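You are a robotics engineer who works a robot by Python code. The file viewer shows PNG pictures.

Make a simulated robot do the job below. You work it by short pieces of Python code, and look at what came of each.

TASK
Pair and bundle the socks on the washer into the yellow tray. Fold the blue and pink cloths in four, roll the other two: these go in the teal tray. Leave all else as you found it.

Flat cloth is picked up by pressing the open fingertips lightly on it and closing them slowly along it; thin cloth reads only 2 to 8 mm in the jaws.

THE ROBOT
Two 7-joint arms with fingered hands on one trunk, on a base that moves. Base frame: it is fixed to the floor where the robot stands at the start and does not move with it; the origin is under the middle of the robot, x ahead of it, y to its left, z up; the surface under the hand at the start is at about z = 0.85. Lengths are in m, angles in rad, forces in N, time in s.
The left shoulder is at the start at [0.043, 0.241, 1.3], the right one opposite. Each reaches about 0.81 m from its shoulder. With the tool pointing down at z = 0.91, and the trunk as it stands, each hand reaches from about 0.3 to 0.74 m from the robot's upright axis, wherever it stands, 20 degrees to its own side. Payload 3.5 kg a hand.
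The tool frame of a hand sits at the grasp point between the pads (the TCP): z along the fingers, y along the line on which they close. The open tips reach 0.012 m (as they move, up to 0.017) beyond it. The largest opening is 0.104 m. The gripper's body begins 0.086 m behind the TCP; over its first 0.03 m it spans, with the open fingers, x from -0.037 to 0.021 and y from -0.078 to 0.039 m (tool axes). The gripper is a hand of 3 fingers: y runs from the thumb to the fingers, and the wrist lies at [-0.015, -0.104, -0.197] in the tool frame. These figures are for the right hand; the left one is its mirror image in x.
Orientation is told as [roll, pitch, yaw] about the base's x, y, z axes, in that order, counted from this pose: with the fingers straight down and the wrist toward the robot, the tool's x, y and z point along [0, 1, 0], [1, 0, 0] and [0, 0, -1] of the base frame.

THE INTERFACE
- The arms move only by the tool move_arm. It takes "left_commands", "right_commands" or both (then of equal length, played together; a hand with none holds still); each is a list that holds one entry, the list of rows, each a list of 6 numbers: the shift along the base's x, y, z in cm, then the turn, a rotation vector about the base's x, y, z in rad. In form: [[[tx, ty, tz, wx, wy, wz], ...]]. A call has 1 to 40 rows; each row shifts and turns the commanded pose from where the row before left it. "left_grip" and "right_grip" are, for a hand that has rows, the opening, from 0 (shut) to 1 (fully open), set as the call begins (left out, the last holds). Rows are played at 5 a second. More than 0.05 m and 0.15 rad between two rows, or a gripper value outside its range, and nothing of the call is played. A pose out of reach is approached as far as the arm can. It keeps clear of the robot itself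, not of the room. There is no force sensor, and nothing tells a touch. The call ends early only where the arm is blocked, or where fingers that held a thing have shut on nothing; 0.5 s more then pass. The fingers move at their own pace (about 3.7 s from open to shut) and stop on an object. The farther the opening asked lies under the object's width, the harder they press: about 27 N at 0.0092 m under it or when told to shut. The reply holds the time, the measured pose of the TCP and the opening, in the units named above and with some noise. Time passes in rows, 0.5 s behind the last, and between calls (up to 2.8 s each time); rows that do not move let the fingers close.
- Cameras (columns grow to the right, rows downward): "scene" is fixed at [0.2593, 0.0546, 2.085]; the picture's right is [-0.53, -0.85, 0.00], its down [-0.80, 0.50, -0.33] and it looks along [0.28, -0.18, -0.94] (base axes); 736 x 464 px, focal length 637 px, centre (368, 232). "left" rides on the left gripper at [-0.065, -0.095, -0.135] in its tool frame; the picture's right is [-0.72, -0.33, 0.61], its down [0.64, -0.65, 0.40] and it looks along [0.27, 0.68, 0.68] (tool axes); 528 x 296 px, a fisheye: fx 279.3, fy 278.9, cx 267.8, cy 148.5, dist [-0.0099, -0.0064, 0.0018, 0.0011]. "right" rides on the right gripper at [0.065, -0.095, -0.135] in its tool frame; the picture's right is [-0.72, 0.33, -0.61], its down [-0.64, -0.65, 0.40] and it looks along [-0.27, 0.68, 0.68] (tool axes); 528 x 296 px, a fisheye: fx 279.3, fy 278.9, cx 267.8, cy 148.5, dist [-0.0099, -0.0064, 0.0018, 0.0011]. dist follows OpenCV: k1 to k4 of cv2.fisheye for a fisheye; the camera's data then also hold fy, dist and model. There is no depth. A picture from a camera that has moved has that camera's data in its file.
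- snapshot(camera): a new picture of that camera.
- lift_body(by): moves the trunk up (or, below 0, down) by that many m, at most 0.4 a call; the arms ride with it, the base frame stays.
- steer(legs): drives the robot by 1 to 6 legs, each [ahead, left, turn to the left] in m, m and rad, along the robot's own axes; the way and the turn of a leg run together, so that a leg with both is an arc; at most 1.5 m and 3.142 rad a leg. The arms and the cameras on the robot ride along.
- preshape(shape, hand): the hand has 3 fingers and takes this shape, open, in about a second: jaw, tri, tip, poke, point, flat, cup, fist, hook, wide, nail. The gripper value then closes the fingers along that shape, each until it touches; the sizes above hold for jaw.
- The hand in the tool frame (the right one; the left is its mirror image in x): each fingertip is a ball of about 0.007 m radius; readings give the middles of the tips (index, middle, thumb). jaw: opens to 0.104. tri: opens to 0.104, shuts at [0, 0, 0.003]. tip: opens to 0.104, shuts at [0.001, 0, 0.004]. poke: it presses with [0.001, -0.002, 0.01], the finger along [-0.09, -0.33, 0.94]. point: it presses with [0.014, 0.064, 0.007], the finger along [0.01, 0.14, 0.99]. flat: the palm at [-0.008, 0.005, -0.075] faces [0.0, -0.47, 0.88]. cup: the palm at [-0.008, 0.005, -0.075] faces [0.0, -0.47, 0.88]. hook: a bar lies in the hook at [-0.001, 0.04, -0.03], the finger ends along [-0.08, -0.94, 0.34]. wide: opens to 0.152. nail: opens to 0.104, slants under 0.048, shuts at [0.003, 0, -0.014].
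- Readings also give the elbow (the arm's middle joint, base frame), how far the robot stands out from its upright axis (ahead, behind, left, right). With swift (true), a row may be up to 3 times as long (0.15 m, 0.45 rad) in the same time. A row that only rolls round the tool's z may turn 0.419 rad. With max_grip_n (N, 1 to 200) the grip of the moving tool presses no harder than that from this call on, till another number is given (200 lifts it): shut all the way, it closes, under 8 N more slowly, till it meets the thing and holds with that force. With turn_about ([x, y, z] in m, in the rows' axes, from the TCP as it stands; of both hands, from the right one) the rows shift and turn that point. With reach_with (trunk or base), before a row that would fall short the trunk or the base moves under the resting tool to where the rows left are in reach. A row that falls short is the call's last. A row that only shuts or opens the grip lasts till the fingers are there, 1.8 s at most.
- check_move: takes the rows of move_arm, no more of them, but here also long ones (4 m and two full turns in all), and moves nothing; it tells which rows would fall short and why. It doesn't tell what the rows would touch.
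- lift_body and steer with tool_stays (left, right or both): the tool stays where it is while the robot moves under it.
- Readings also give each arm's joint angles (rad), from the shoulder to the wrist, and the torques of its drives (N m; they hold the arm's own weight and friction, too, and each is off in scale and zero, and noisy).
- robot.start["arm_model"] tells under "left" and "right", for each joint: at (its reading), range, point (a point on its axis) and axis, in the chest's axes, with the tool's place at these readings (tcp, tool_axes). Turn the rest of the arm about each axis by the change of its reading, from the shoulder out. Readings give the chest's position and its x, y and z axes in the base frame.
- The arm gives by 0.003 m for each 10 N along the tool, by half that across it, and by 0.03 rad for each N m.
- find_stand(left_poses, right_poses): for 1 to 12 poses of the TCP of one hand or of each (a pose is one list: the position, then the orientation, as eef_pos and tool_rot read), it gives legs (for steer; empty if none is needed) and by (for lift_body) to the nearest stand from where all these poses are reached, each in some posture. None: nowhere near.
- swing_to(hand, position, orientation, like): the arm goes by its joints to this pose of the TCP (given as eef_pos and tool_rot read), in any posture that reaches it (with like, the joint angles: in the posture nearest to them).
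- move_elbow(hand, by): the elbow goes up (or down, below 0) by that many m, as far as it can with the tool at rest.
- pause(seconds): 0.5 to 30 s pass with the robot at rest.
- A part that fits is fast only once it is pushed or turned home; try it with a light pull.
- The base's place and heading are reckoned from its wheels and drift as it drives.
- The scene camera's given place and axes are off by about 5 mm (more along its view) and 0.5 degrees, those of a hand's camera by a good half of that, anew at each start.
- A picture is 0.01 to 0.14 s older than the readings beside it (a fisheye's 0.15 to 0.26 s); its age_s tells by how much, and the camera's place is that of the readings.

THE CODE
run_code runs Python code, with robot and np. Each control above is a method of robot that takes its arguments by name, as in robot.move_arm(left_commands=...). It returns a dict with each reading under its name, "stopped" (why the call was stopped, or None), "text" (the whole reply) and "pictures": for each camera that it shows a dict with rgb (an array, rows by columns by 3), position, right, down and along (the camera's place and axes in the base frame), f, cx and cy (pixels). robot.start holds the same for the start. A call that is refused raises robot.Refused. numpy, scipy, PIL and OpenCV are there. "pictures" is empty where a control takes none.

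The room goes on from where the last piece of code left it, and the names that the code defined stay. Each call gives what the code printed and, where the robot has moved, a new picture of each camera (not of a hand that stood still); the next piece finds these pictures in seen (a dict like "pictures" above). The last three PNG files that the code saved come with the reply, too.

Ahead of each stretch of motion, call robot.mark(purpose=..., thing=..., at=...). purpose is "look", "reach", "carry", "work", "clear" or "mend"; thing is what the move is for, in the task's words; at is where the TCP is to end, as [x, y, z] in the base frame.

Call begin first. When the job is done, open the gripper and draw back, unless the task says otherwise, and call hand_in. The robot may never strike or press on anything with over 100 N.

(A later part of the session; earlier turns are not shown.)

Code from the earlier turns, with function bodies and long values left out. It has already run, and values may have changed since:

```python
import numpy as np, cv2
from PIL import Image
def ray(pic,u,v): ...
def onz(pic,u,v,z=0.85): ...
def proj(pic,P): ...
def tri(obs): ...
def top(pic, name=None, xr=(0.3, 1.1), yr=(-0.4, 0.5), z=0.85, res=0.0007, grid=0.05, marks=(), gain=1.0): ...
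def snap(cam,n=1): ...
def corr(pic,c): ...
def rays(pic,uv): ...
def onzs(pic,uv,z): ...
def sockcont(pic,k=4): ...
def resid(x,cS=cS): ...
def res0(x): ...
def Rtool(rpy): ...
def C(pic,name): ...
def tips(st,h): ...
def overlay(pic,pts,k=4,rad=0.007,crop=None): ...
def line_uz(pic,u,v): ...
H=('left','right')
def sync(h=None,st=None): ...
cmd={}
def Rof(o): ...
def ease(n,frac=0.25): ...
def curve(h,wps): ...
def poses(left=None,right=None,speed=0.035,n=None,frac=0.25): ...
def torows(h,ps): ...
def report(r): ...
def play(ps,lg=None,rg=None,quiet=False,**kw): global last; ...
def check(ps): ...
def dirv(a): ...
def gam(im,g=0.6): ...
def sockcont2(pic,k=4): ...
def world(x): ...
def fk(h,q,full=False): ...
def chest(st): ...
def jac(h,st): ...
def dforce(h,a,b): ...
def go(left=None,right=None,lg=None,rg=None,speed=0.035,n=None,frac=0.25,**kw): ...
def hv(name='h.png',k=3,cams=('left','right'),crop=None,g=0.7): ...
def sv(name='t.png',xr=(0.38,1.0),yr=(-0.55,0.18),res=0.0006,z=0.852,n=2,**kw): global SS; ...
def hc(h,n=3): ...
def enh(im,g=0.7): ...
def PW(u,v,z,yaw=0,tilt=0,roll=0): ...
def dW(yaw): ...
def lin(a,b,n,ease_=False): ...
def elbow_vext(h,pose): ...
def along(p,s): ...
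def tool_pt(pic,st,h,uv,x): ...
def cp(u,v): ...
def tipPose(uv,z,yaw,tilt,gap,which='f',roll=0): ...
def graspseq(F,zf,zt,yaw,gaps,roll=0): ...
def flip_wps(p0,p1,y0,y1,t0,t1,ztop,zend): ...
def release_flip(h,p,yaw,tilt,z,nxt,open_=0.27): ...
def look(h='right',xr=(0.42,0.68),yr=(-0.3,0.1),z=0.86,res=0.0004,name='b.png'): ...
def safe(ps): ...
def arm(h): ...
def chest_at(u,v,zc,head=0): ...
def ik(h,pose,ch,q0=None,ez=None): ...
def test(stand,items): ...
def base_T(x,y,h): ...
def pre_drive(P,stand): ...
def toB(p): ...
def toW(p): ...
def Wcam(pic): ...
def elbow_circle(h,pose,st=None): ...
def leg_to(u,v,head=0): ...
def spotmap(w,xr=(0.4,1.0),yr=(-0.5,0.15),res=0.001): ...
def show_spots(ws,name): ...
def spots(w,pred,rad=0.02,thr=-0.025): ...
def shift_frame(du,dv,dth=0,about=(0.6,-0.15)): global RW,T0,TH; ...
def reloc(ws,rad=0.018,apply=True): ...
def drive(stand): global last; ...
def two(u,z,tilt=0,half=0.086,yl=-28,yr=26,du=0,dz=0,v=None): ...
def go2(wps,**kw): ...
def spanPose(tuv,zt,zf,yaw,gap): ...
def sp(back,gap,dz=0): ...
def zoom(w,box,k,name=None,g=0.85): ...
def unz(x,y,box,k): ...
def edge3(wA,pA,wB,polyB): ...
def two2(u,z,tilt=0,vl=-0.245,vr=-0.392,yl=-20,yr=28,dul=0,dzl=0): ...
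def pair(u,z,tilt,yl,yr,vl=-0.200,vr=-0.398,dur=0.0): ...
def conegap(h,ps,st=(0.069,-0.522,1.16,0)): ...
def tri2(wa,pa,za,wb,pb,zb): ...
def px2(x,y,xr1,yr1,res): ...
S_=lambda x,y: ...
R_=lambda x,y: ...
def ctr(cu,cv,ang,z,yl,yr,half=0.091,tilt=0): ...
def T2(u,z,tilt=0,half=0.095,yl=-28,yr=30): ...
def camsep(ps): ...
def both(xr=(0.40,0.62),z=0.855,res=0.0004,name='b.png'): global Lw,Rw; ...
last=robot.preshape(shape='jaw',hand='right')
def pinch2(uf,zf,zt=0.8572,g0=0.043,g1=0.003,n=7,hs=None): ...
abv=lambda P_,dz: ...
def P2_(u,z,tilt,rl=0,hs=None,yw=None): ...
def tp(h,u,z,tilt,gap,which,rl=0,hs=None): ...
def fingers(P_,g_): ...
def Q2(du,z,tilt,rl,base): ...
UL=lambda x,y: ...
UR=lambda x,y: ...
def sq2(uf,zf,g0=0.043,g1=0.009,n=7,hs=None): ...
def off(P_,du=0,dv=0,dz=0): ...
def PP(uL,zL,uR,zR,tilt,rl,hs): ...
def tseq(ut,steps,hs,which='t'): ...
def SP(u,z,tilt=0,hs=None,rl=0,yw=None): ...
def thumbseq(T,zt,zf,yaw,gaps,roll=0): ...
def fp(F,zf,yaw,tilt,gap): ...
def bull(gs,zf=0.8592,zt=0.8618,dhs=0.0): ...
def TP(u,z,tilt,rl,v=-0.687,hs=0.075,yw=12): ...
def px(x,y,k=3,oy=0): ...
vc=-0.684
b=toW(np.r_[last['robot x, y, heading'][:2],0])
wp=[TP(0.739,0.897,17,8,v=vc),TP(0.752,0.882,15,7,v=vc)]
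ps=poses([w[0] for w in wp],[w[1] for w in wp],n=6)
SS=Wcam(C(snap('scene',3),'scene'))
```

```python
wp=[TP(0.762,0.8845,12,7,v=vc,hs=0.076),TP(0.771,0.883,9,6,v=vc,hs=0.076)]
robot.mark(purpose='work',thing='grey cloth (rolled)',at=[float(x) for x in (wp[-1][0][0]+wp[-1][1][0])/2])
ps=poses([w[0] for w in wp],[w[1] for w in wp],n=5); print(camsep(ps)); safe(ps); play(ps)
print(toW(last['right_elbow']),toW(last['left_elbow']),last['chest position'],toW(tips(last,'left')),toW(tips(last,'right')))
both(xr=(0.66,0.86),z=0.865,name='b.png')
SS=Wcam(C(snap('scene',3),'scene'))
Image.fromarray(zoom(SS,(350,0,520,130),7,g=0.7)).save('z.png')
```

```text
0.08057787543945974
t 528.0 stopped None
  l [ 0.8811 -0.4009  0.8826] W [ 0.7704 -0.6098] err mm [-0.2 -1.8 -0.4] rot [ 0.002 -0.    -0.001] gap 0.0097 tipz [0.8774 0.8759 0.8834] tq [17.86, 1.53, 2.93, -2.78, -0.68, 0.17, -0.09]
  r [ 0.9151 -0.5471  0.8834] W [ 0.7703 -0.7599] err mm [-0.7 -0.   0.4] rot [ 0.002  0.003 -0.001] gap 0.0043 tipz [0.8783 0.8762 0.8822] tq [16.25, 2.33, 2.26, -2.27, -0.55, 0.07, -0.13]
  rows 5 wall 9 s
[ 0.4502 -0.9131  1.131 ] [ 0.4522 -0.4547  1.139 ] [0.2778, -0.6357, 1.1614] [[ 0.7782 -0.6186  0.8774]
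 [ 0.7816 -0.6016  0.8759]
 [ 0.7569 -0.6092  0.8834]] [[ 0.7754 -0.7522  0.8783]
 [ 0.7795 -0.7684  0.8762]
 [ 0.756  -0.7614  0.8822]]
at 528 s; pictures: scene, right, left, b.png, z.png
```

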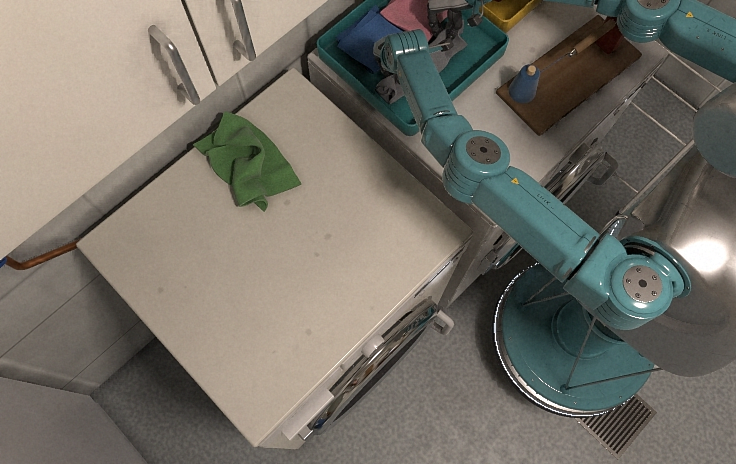

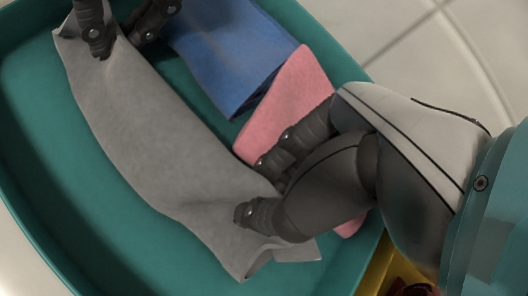

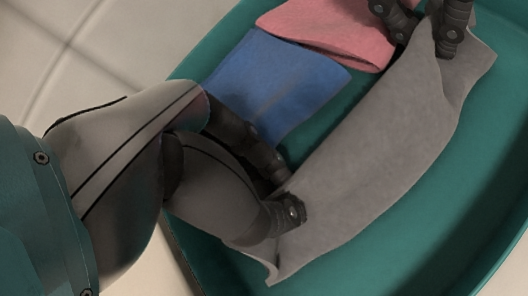

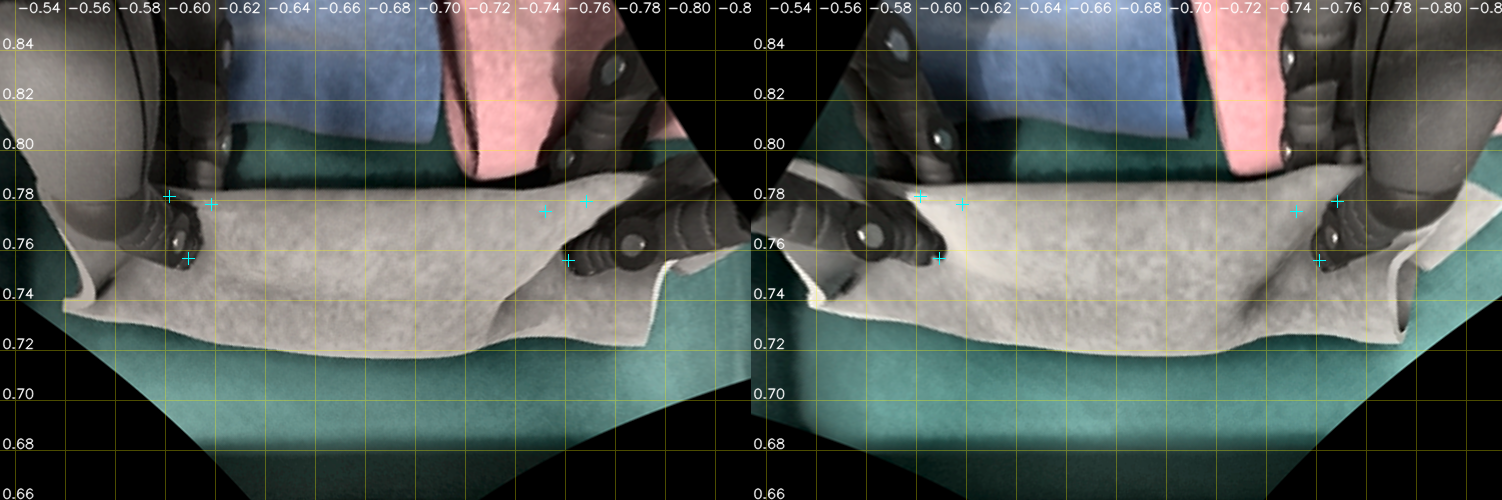

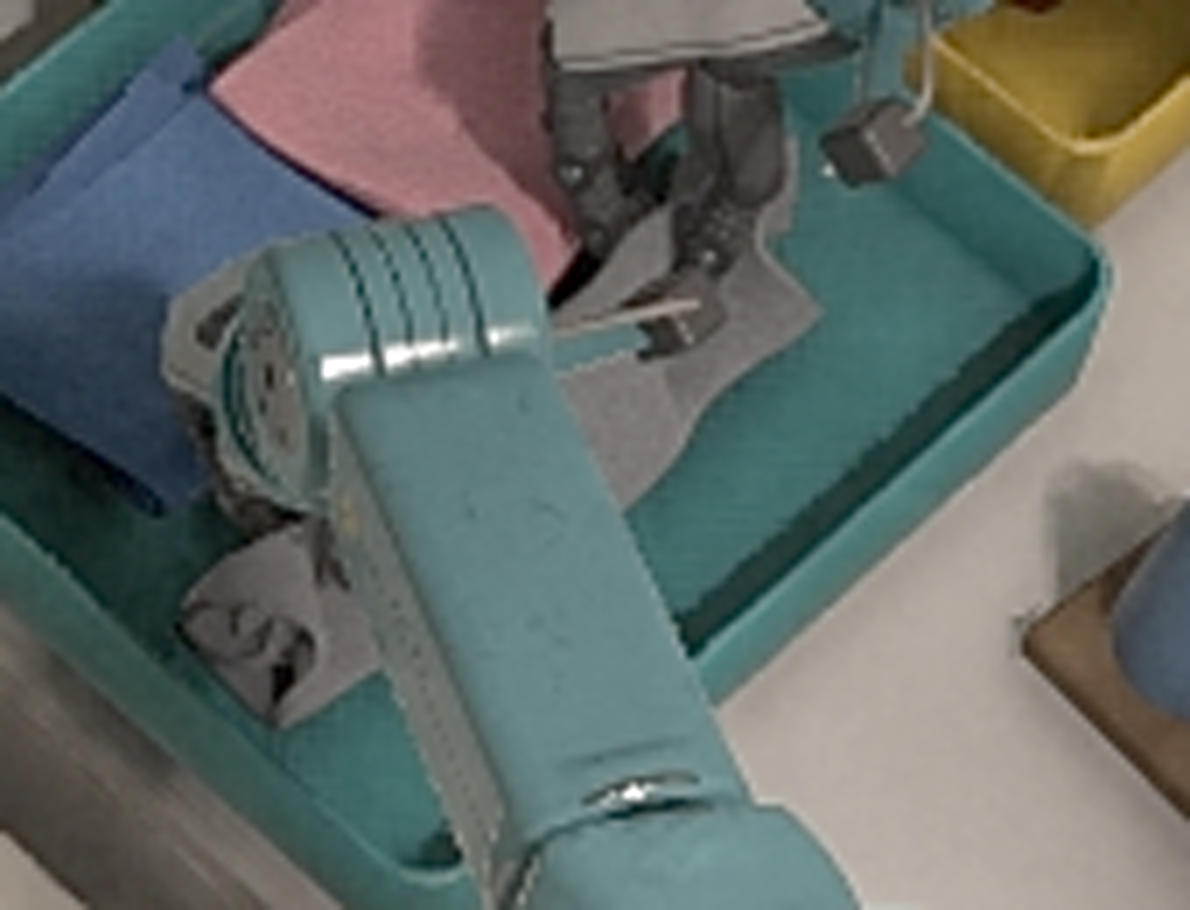

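```python
ut={h:0.7595 for h in H}
steps=[(0.0,0.882,7,0.014,6),(0.001,0.882,4,0.021,5),(0.002,0.882,1,0.028,5),(0.002,0.882,-2,0.035,4),(0.002,0.883,-4,0.040,4),(0.001,0.886,-5,0.042,4)]
ps=tseq(ut,steps,0.076)
for h in H: print([ (toW(p[0]).round(3),fingers(p,s[3]).round(3)) for p,s in zip(ps[h],steps)])
robot.mark(purpose='clear',thing='grey cloth (rolled)',at=[float(x) for x in (ps['left'][-1][0]+ps['right'][-1][0])/2])
safe(ps); play(ps,lg=0.40,rg=0.40)
print(toW(tips(last,'left')),toW(tips(last,'right')),toW(last['right_elbow']))
both(xr=(0.66,0.86),z=0.865,name='b.png')
SS=Wcam(C(snap('scene',3),'scene'))
Image.fromarray(zoom(SS,(350,0,520,130),7,g=0.7)).save('z.png')
```

```text
[(array([ 0.774, -0.611,  0.884]), array([ 0.787, -0.614,  0.879])), (array([ 0.778, -0.611,  0.884]), array([ 0.795, -0.615,  0.88 ])), (array([ 0.782, -0.612,  0.885]), array([ 0.803, -0.617,  0.881])), (array([ 0.785, -0.613,  0.886]), array([ 0.809, -0.618,  0.884])), (array([ 0.788, -0.613,  0.888]), array([ 0.814, -0.619,  0.887])), (array([ 0.788, -0.613,  0.892]), array([ 0.815, -0.62 ,  0.891]))]
[(array([ 0.774, -0.757,  0.884]), array([ 0.787, -0.754,  0.879])), (array([ 0.778, -0.757,  0.884]), array([ 0.795, -0.753,  0.88 ])), (array([ 0.782, -0.756,  0.885]), array([ 0.803, -0.751,  0.881])), (array([ 0.785, -0.755,  0.886]), array([ 0.809, -0.75 ,  0.884])), (array([ 0.788, -0.755,  0.888]), array([ 0.814, -0.749,  0.887])), (array([ 0.788, -0.755,  0.892]), array([ 0.815, -0.748,  0.891]))]
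t 529.7 stopped None
  l [ 0.8986 -0.4013  0.8912] W [ 0.7873 -0.6141] err mm [-0.1 -0.6 -0.7] rot [-0.002  0.    -0.003] gap 0.0406 tipz [0.8899 0.8889 0.8854] tq [17.9, 0.37, 5.1, -2.32, -0.24, 0.42, 0.02]
  r [ 0.931  -0.5382  0.8918] W [ 0.7879 -0.7548] err mm [ 0.4 -0.2 -0.1] rot [-0.004 -0.    -0.003] gap 0.0412 tipz [0.8905 0.8895 0.886 ] tq [15.69, -0.36, 4.7, -2.13, -0.11, 0.37, -0.05]
  rows 6 wall 10 s
[[ 0.8131 -0.6256  0.8899]
 [ 0.8172 -0.6095  0.8889]
 [ 0.7591 -0.6081  0.8854]] [[ 0.815  -0.7418  0.8905]
 [ 0.818  -0.7597  0.8895]
 [ 0.76   -0.7606  0.886 ]] [ 0.4514 -0.9607  1.148 ]
at 530 s; pictures: scene, right, left, b.png, z.png
```

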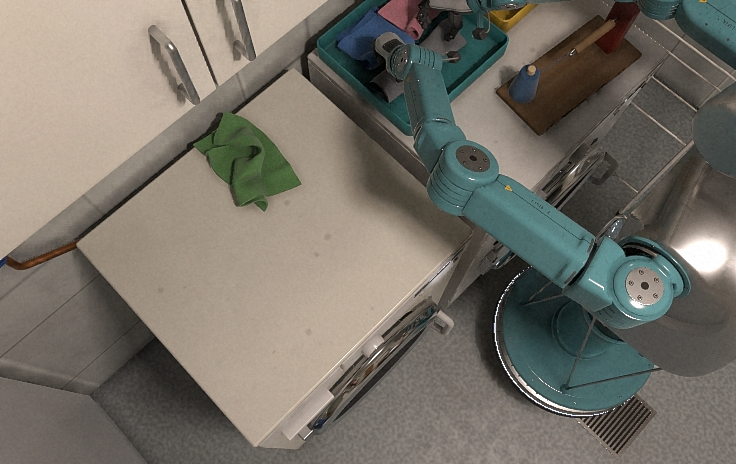

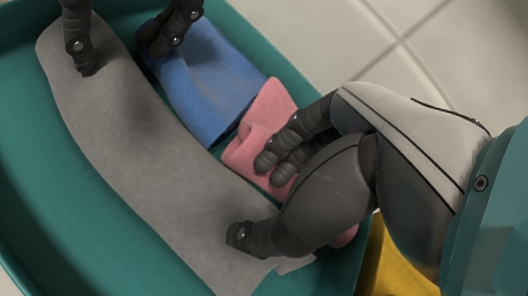

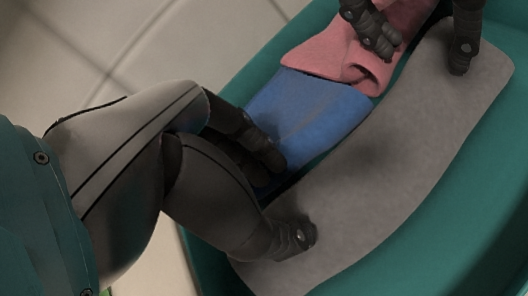

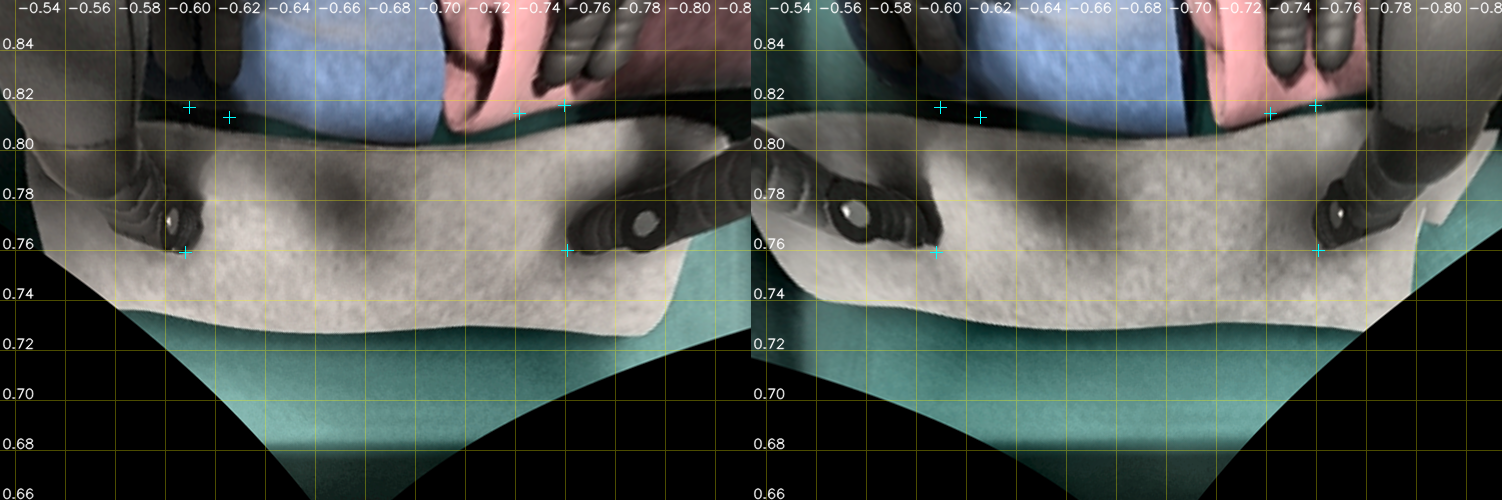

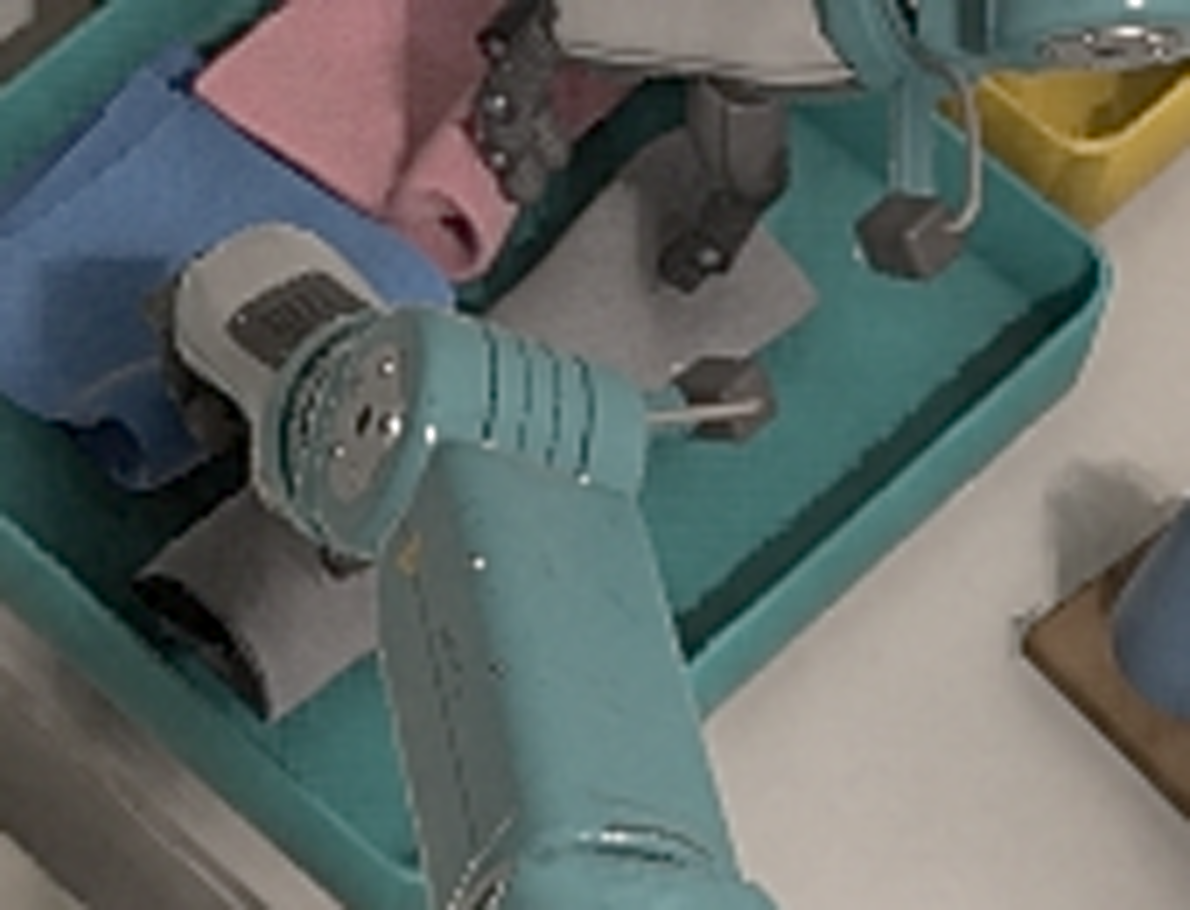

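```python
Lw=hc('left',4);Rw=hc('right',4)
Image.fromarray(np.vstack([np.array(Image.fromarray(enh(w['rgb'])).resize((1584,888),Image.BICUBIC)) for w in (Lw,Rw)])).save('h.png')
SS=Wcam(C(snap('scene',8),'scene'))
Image.fromarray(zoom(SS,(345,35,415,115),14,g=0.5)).save('z.png')
```

```text
at 530 s; pictures: h.png, z.png
```

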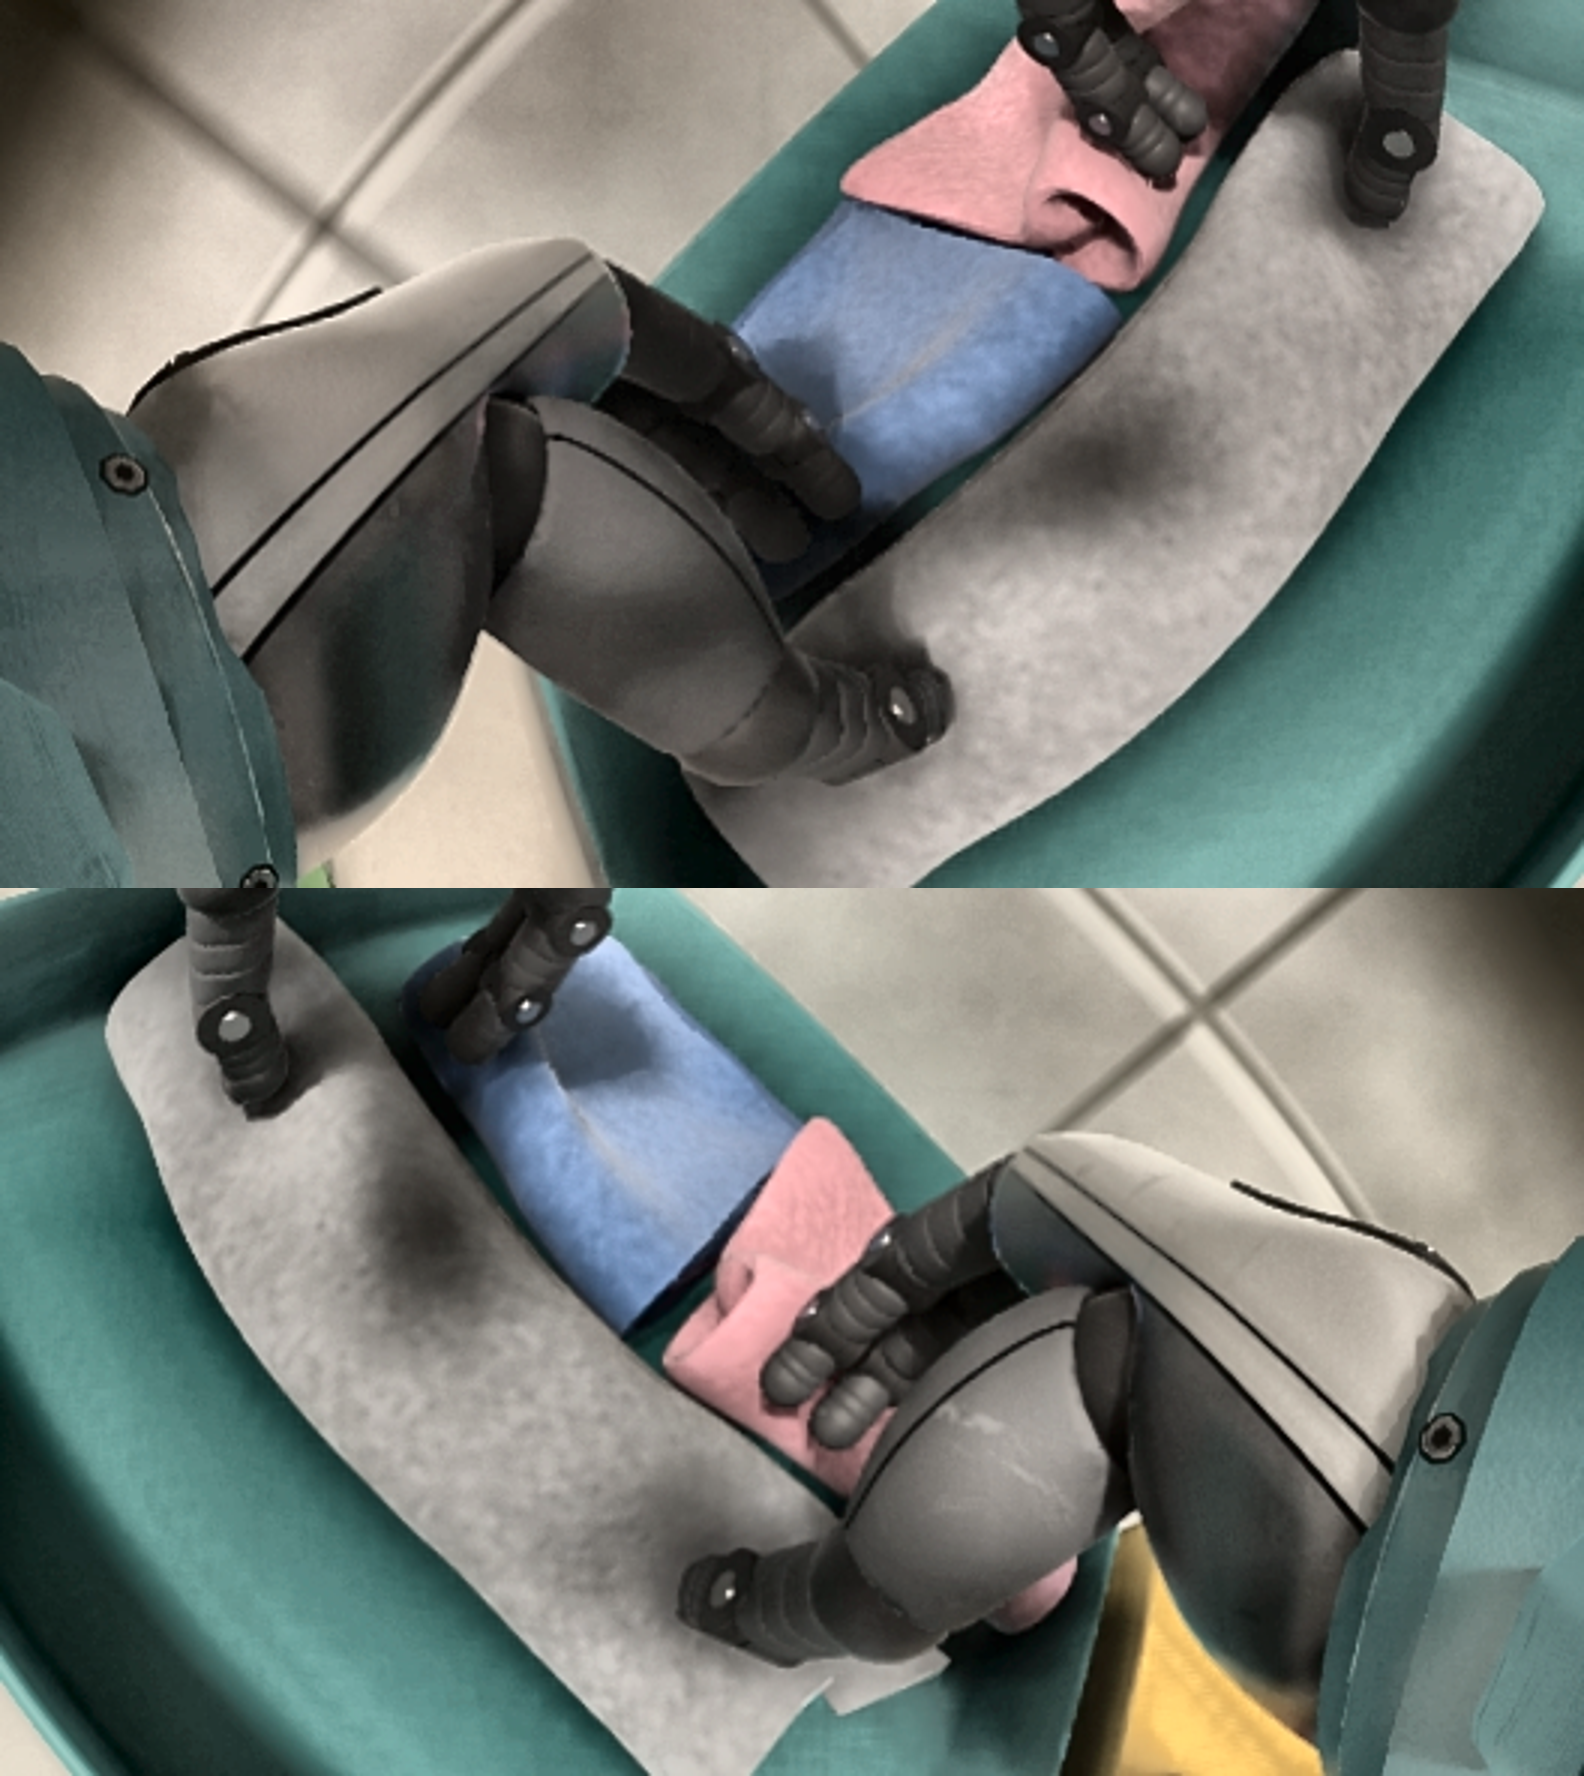

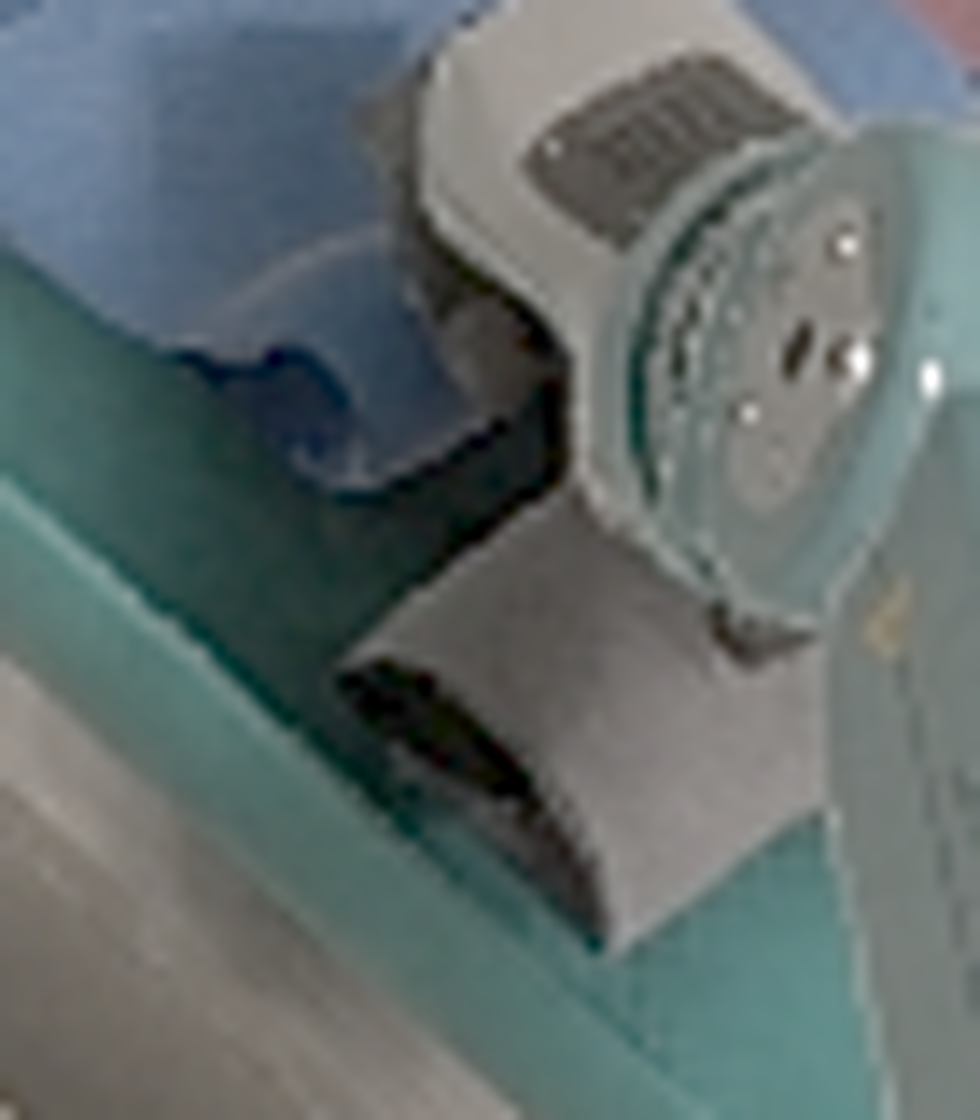

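```python
acc=np.mean([robot.snapshot(camera='scene')['pictures']['scene']['rgb'].astype(float) for i in range(24)],0)
c_=acc[70:110,360:400]
g_=np.clip((c_/110.)**0.6,0,1)*255
Image.fromarray(cv2.resize(g_.astype(np.uint8),None,fx=22,fy=22,interpolation=cv2.INTER_LANCZOS4)).save('z.png')
# end-on rectification of the left end (plane v=-0.553)
def endview(w,img,v0,ur=(0.70,0.84),zr=(0.84,0.92),res=0.00015):
    U,Z=np.meshgrid(np.arange(ur[0],ur[1],res),np.arange(zr[1],zr[0],-res))
    uv=proj(w,np.c_[U.ravel(),np.full(U.size,v0),Z.ravel()]).reshape(U.shape+(2,)).astype(np.float32)
    im=cv2.remap(img,uv[...,0],uv[...,1],cv2.INTER_LANCZOS4).copy()
    for u in np.arange(np.ceil(ur[0]/0.02)*0.02,ur[1],0.02):
        x=int((u-ur[0])/res); cv2.line(im,(x,0),(x,12),(255,255,0),1); cv2.putText(im,'%.2f'%u,(x+2,24),0,0.45,(255,255,255),1)
    for z in np.arange(np.ceil(zr[0]/0.01)*0.01,zr[1],0.01):
        y=int((zr[1]-z)/res); cv2.line(im,(0,y),(12,y),(255,255,0),1); cv2.putText(im,'%.2f'%z,(14,y+4),0,0.45,(255,255,255),1)
    return im
G_=(np.clip((acc/110.)**0.6,0,1)*255).astype(np.uint8)
Image.fromarray(endview(SS,G_,-0.556)).save('e.png')
```

```text
at 530 s; pictures: z.png, e.png
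```

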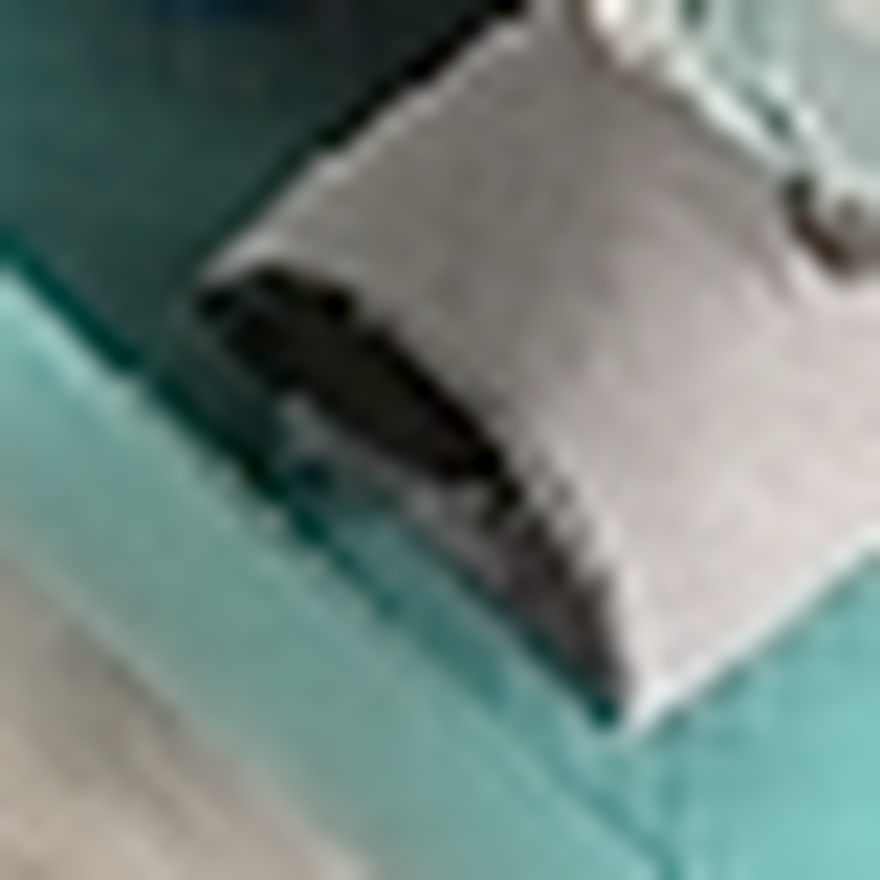

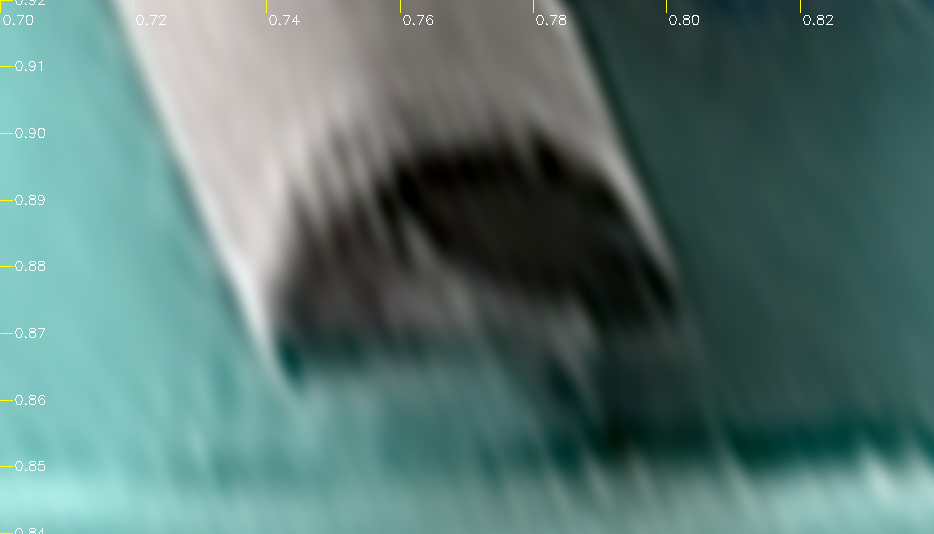

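```python
hs=0.073
ut={'left':0.7465,'right':0.7465}
steps=[(0.008,0.891,-5,0.042,4),(0.002,0.890,-4,0.043,4),(0.0,0.883,-3,0.043,4),(0.0,0.875,-3,0.043,4),(0.0,0.8695,-3,0.043,4)]
ps=tseq(ut,steps,hs)
for h in H: print([ (fingers(p,s[3]).round(3)) for p,s in zip(ps[h],steps)])
robot.mark(purpose='mend',thing='grey cloth (slack roll)',at=[float(x) for x in (ps['left'][-1][0]+ps['right'][-1][0])/2])
safe(ps); play(ps,lg=0.415,rg=0.415)
print(toW(tips(last,'left')),toW(tips(last,'right')),toW(last['right_elbow']))
both(xr=(0.68,0.88),z=0.868,name='b.png')
def leftend(v0=-0.556,ur=(0.68,0.84),n=10,name='e.png'):
    global SS
    SS=Wcam(C(snap('scene',n),'scene')); G_=(np.clip((SS['rgb']/120.)**0.6,0,1)*255).astype(np.uint8)
    a=endview(SS,G_,v0,ur=ur,res=0.0002); b_=zoom(SS,(345,0,500,130),4,g=0.65)
    b_=cv2.resize(b_,(int(b_.shape[1]*a.shape[0]/b_.shape[0]),a.shape[0])); Image.fromarray(np.hstack([a,b_])).save(name)
leftend(-0.562)
```

```text
[array([ 0.809, -0.623,  0.896]), array([ 0.804, -0.623,  0.894]), array([ 0.802, -0.623,  0.886]), array([ 0.802, -0.623,  0.878]), array([ 0.802, -0.623,  0.872])]
[array([ 0.809, -0.745,  0.896]), array([ 0.804, -0.745,  0.894]), array([ 0.802, -0.745,  0.886]), array([ 0.802, -0.745,  0.878]), array([ 0.802, -0.745,  0.872])]
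t 531.2 stopped None
  l [ 0.8863 -0.4077  0.8745] W [ 0.7739 -0.6176] err mm [-0.1 -1.   0. ] rot [ 0.005 -0.004 -0.002] gap 0.0419 tipz [0.8723 0.8706 0.8692] tq [16.42, 0.19, 4.69, -1.99, -0.23, 0.41, 0.07]
  r [ 0.9172 -0.5383  0.8751] W [ 0.7744 -0.7518] err mm [ 0.3 -0.4  0.6] rot [ 0.004 -0.004 -0.002] gap 0.0433 tipz [0.8733 0.8732 0.8705] tq [14.8, -0.18, 4.39, -2.2, -0.11, 0.24, -0.04]
  rows 5 wall 9 s
[[ 0.7996 -0.629   0.8723]
 [ 0.8046 -0.6137  0.8706]
 [ 0.7446 -0.6111  0.8692]] [[ 0.8013 -0.74    0.8733]
 [ 0.8042 -0.7559  0.8732]
 [ 0.7455 -0.7574  0.8705]] [ 0.4522 -0.9619  1.146 ]
at 531 s; pictures: scene, right, left, b.png, e.png
```

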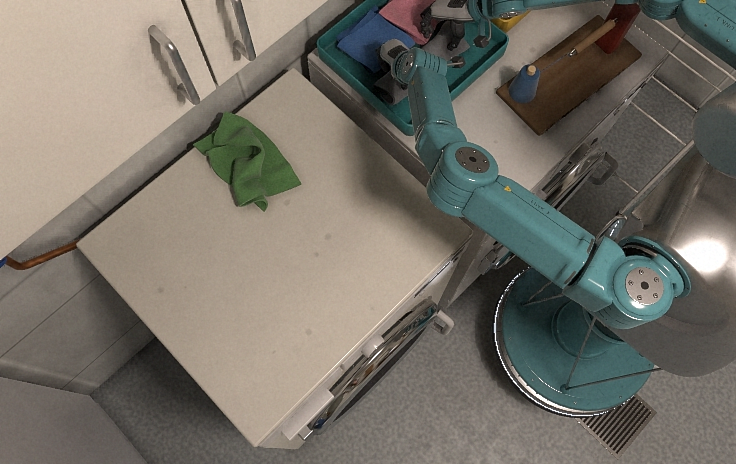

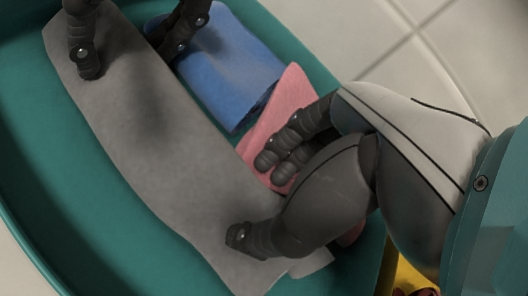

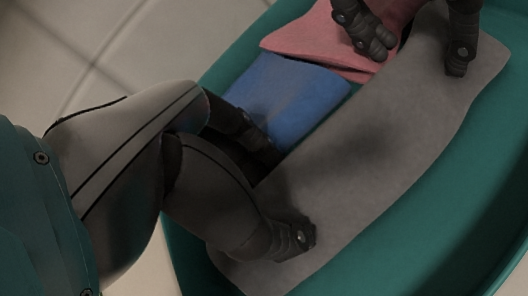

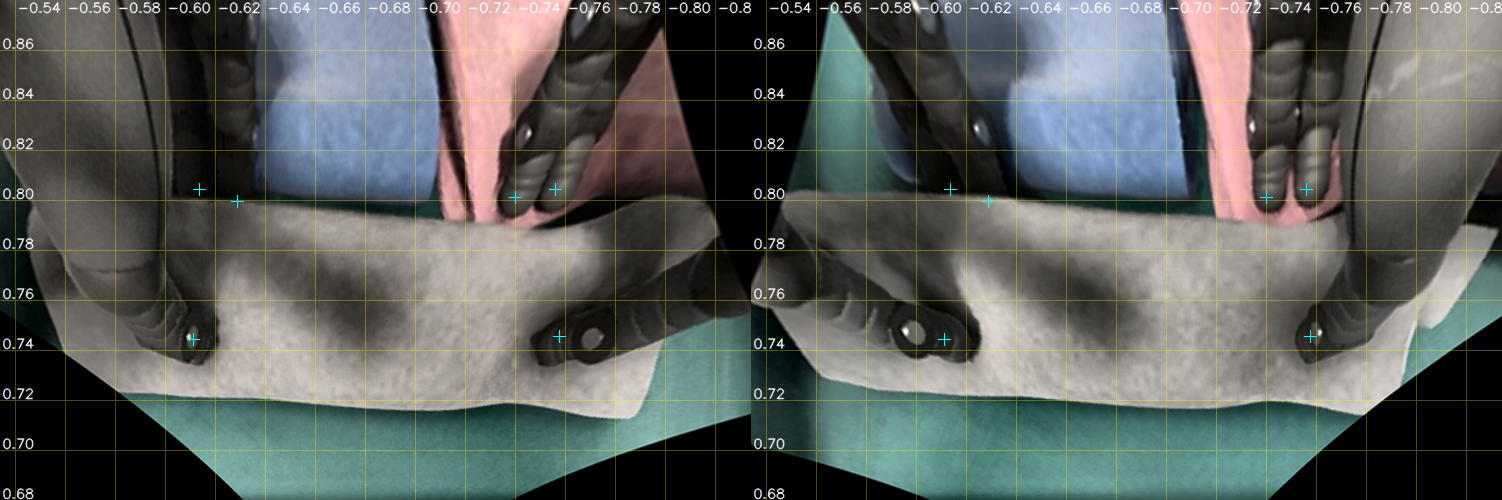

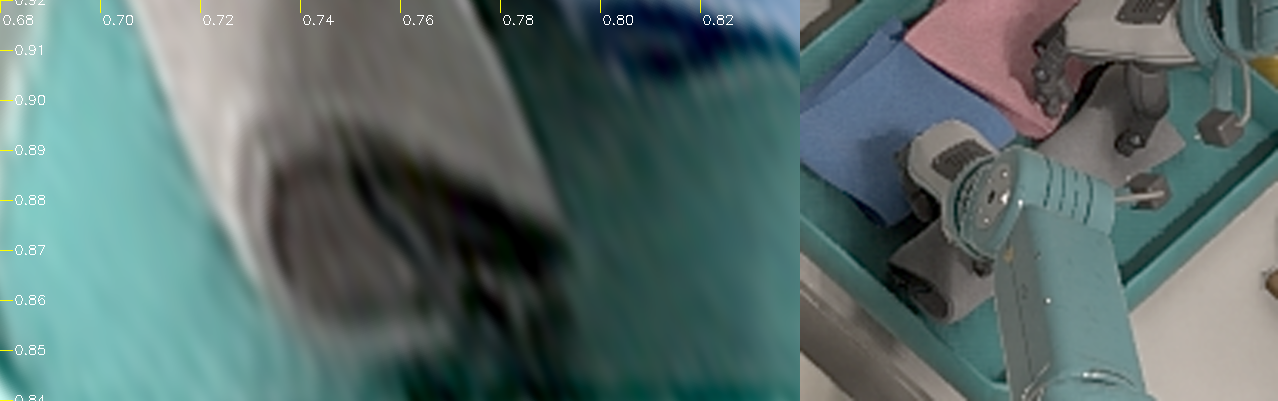

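```python
ps=tseq(ut,[(0,0.875,-8,0.043,4),(0,0.880,-10,0.043,4)],hs)
safe(ps); play(ps,quiet=True)
gl,gr=0.030,0.024
def seq1(h,st): return [tp(h,ut[h]+d,z,t,g,'t',r,hs=hs) for d,z,t,g,r in st]
mk=lambda g:[(0,0.880,-11,0.037,4),(0,0.880,-11,max(g,0.031),4),(0,0.879,-11,g,4),(0,0.877,-9,g,4),(0,0.872,-6,g,4),(0,0.869,-4,g,4)]
ps={'left':seq1('left',mk(gl)),'right':seq1('right',mk(gr))}
safe(ps); play(ps,lg=gl/0.104,rg=gr/0.104)
print(toW(tips(last,'left')),toW(tips(last,'right')),toW(last['right_elbow']))
both(xr=(0.68,0.88),z=0.868,name='b.png'); leftend(-0.562)
```

```text
t 533.8 stopped None
  l [ 0.8798 -0.4077  0.875 ] W [ 0.7676 -0.6161] err mm [-0.  -0.8  1. ] rot [-0.002 -0.003 -0.   ] gap 0.0246 tipz [0.8722 0.8718 0.8722] tq [15.27, -0.22, 4.6, -2.34, -0.31, 0.35, 0.07]
  r [ 0.9084 -0.5421  0.8747] W [ 0.765  -0.7535] err mm [ 0.1 -0.1  0.9] rot [ 0. -0. -0.] gap 0.0199 tipz [0.8733 0.8708 0.872 ] tq [13.53, -0.11, 4.09, -2.25, 0.01, -0.11, -0.05]
  rows 6 wall 9 s
[[ 0.7822 -0.6259  0.8722]
 [ 0.7882 -0.6094  0.8718]
 [ 0.748  -0.6136  0.8722]] [[ 0.7783 -0.7436  0.8733]
 [ 0.7822 -0.7605  0.8708]
 [ 0.7518 -0.7556  0.872 ]] [ 0.4509 -0.9718  1.156 ]
at 534 s; pictures: scene, right, left, b.png, e.png
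```

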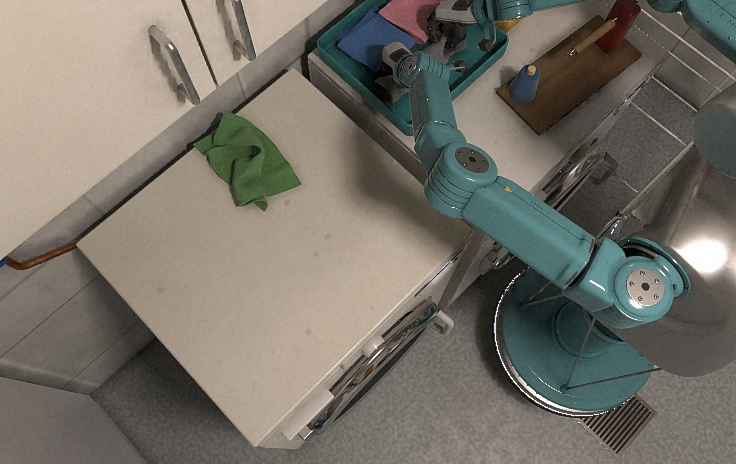

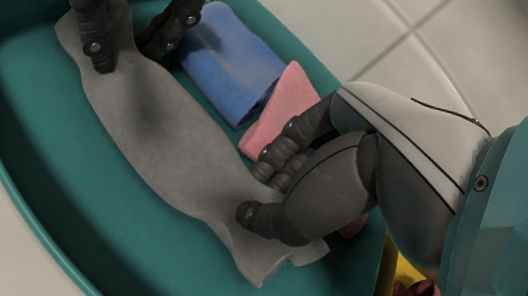

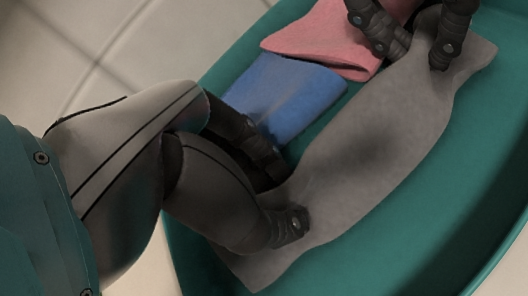

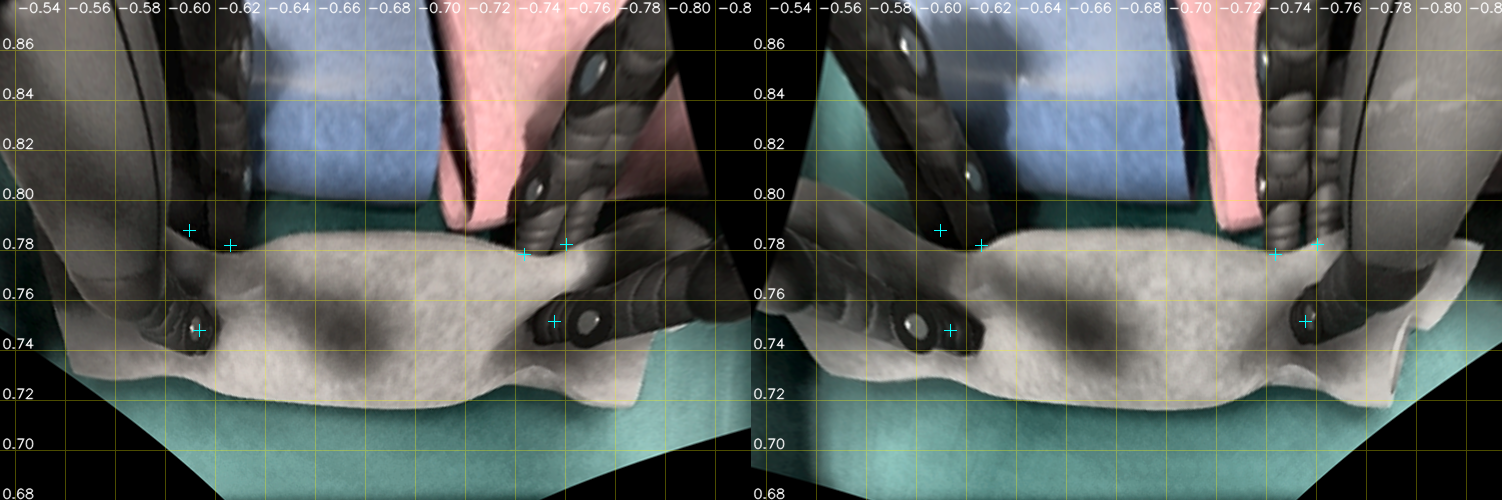

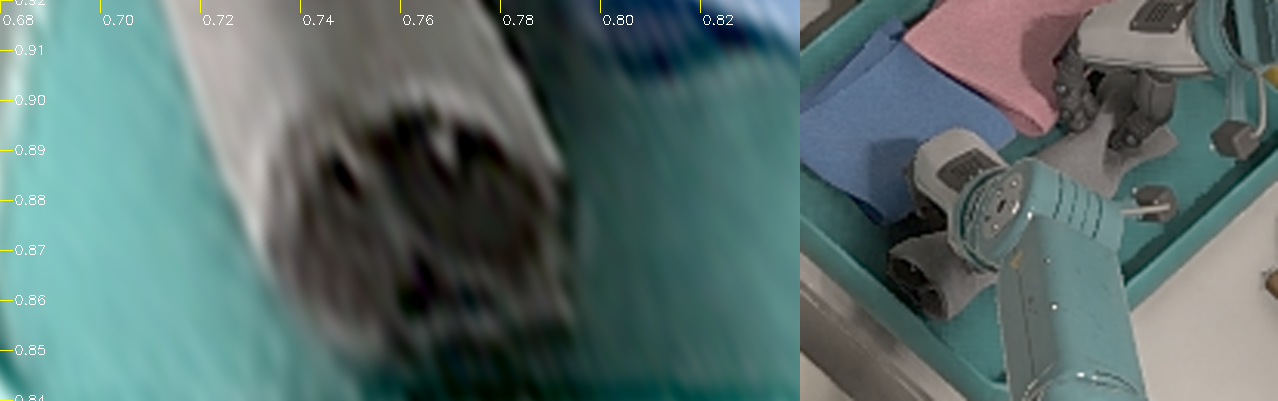

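```python
hs=0.069
P0=PP(0.766,0.876,0.765,0.876,-3,4,hs)
ps={h:lin(cmd[h],P,5) for h,P in zip(H,P0)}
robot.mark(purpose='mend',thing='grey cloth (slack roll)',at=[float(x) for x in (P0[0][0]+P0[1][0])/2])
safe(ps); play(ps,lg=0,rg=0,max_grip_n=8)
print(last['left_fingertips'],last['right_fingertips'])
wp=[PP(0.762,0.895,0.762,0.895,4,6,0.071),PP(0.752,0.912,0.752,0.912,12,7,0.073),PP(0.733,0.903,0.733,0.903,18,8,0.074)]
ps=poses([w[0] for w in wp],[w[1] for w in wp],n=9); print(camsep(ps)); safe(ps); play(ps)
print(last['left_fingertips'],last['right_fingertips'])
both(xr=(0.66,0.86),z=0.858,name='b.png'); leftend(-0.562)
```

```text
t 535.5 stopped None
  l [ 0.8784 -0.4076  0.8761] W [ 0.7662 -0.6157] err mm [ 0.4 -0.6  0.1] rot [-0.    -0.002 -0.   ] gap 0.0165 tipz [0.874  0.8728 0.8732] tq [16.55, 0.35, 4.47, -2.28, -0.27, 0.15, -0.01]
  r [ 0.908  -0.541   0.8763] W [ 0.7648 -0.7523] err mm [-0.3  0.6  0.3] rot [-0.002  0.    -0.   ] gap 0.016 tipz [0.8745 0.8733 0.8739] tq [14.53, 0.03, 4.37, -2.4, -0.05, 0.01, -0.05]
  rows 5 wall 13 s
[[-0.0066, 0.0116, 0.0032], [0.0112, 0.014, 0.0033], [-0.0005, -0.0126, 0.0023]] [[0.0064, 0.0126, 0.0029], [-0.0111, 0.0134, 0.0029], [0.001, -0.012, 0.0019]]
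0.07301331767875464
t 537.9 stopped None
  l [ 0.8447 -0.412   0.9032] W [ 0.7324 -0.6123] err mm [-0.  -2.4  0.2] rot [-0.005 -0.    -0.001] gap 0.0148 tipz [0.8975 0.8949 0.9051] tq [17.09, 1.75, 3.22, -2.51, -0.73, -0.01, -0.04]
  r [ 0.8776 -0.5517  0.9025] W [ 0.7328 -0.7558] err mm [-0.7  2.1 -0.5] rot [ 0.004 -0.001  0.003] gap 0.0104 tipz [0.8968 0.8944 0.903 ] tq [16.21, 1.78, 2.87, -2.92, -0.5, -0.21, -0.14]
  rows 9 wall 16 s
[[-0.0066, 0.0116, 0.0032], [0.0106, 0.0145, 0.0025], [-0.0007, -0.0117, 0.0019]] [[0.0056, 0.0117, 0.003], [-0.0104, 0.0101, 0.0038], [0.0026, -0.0113, 0.0035]]
at 538 s; pictures: scene, right, left, b.png, e.png
```

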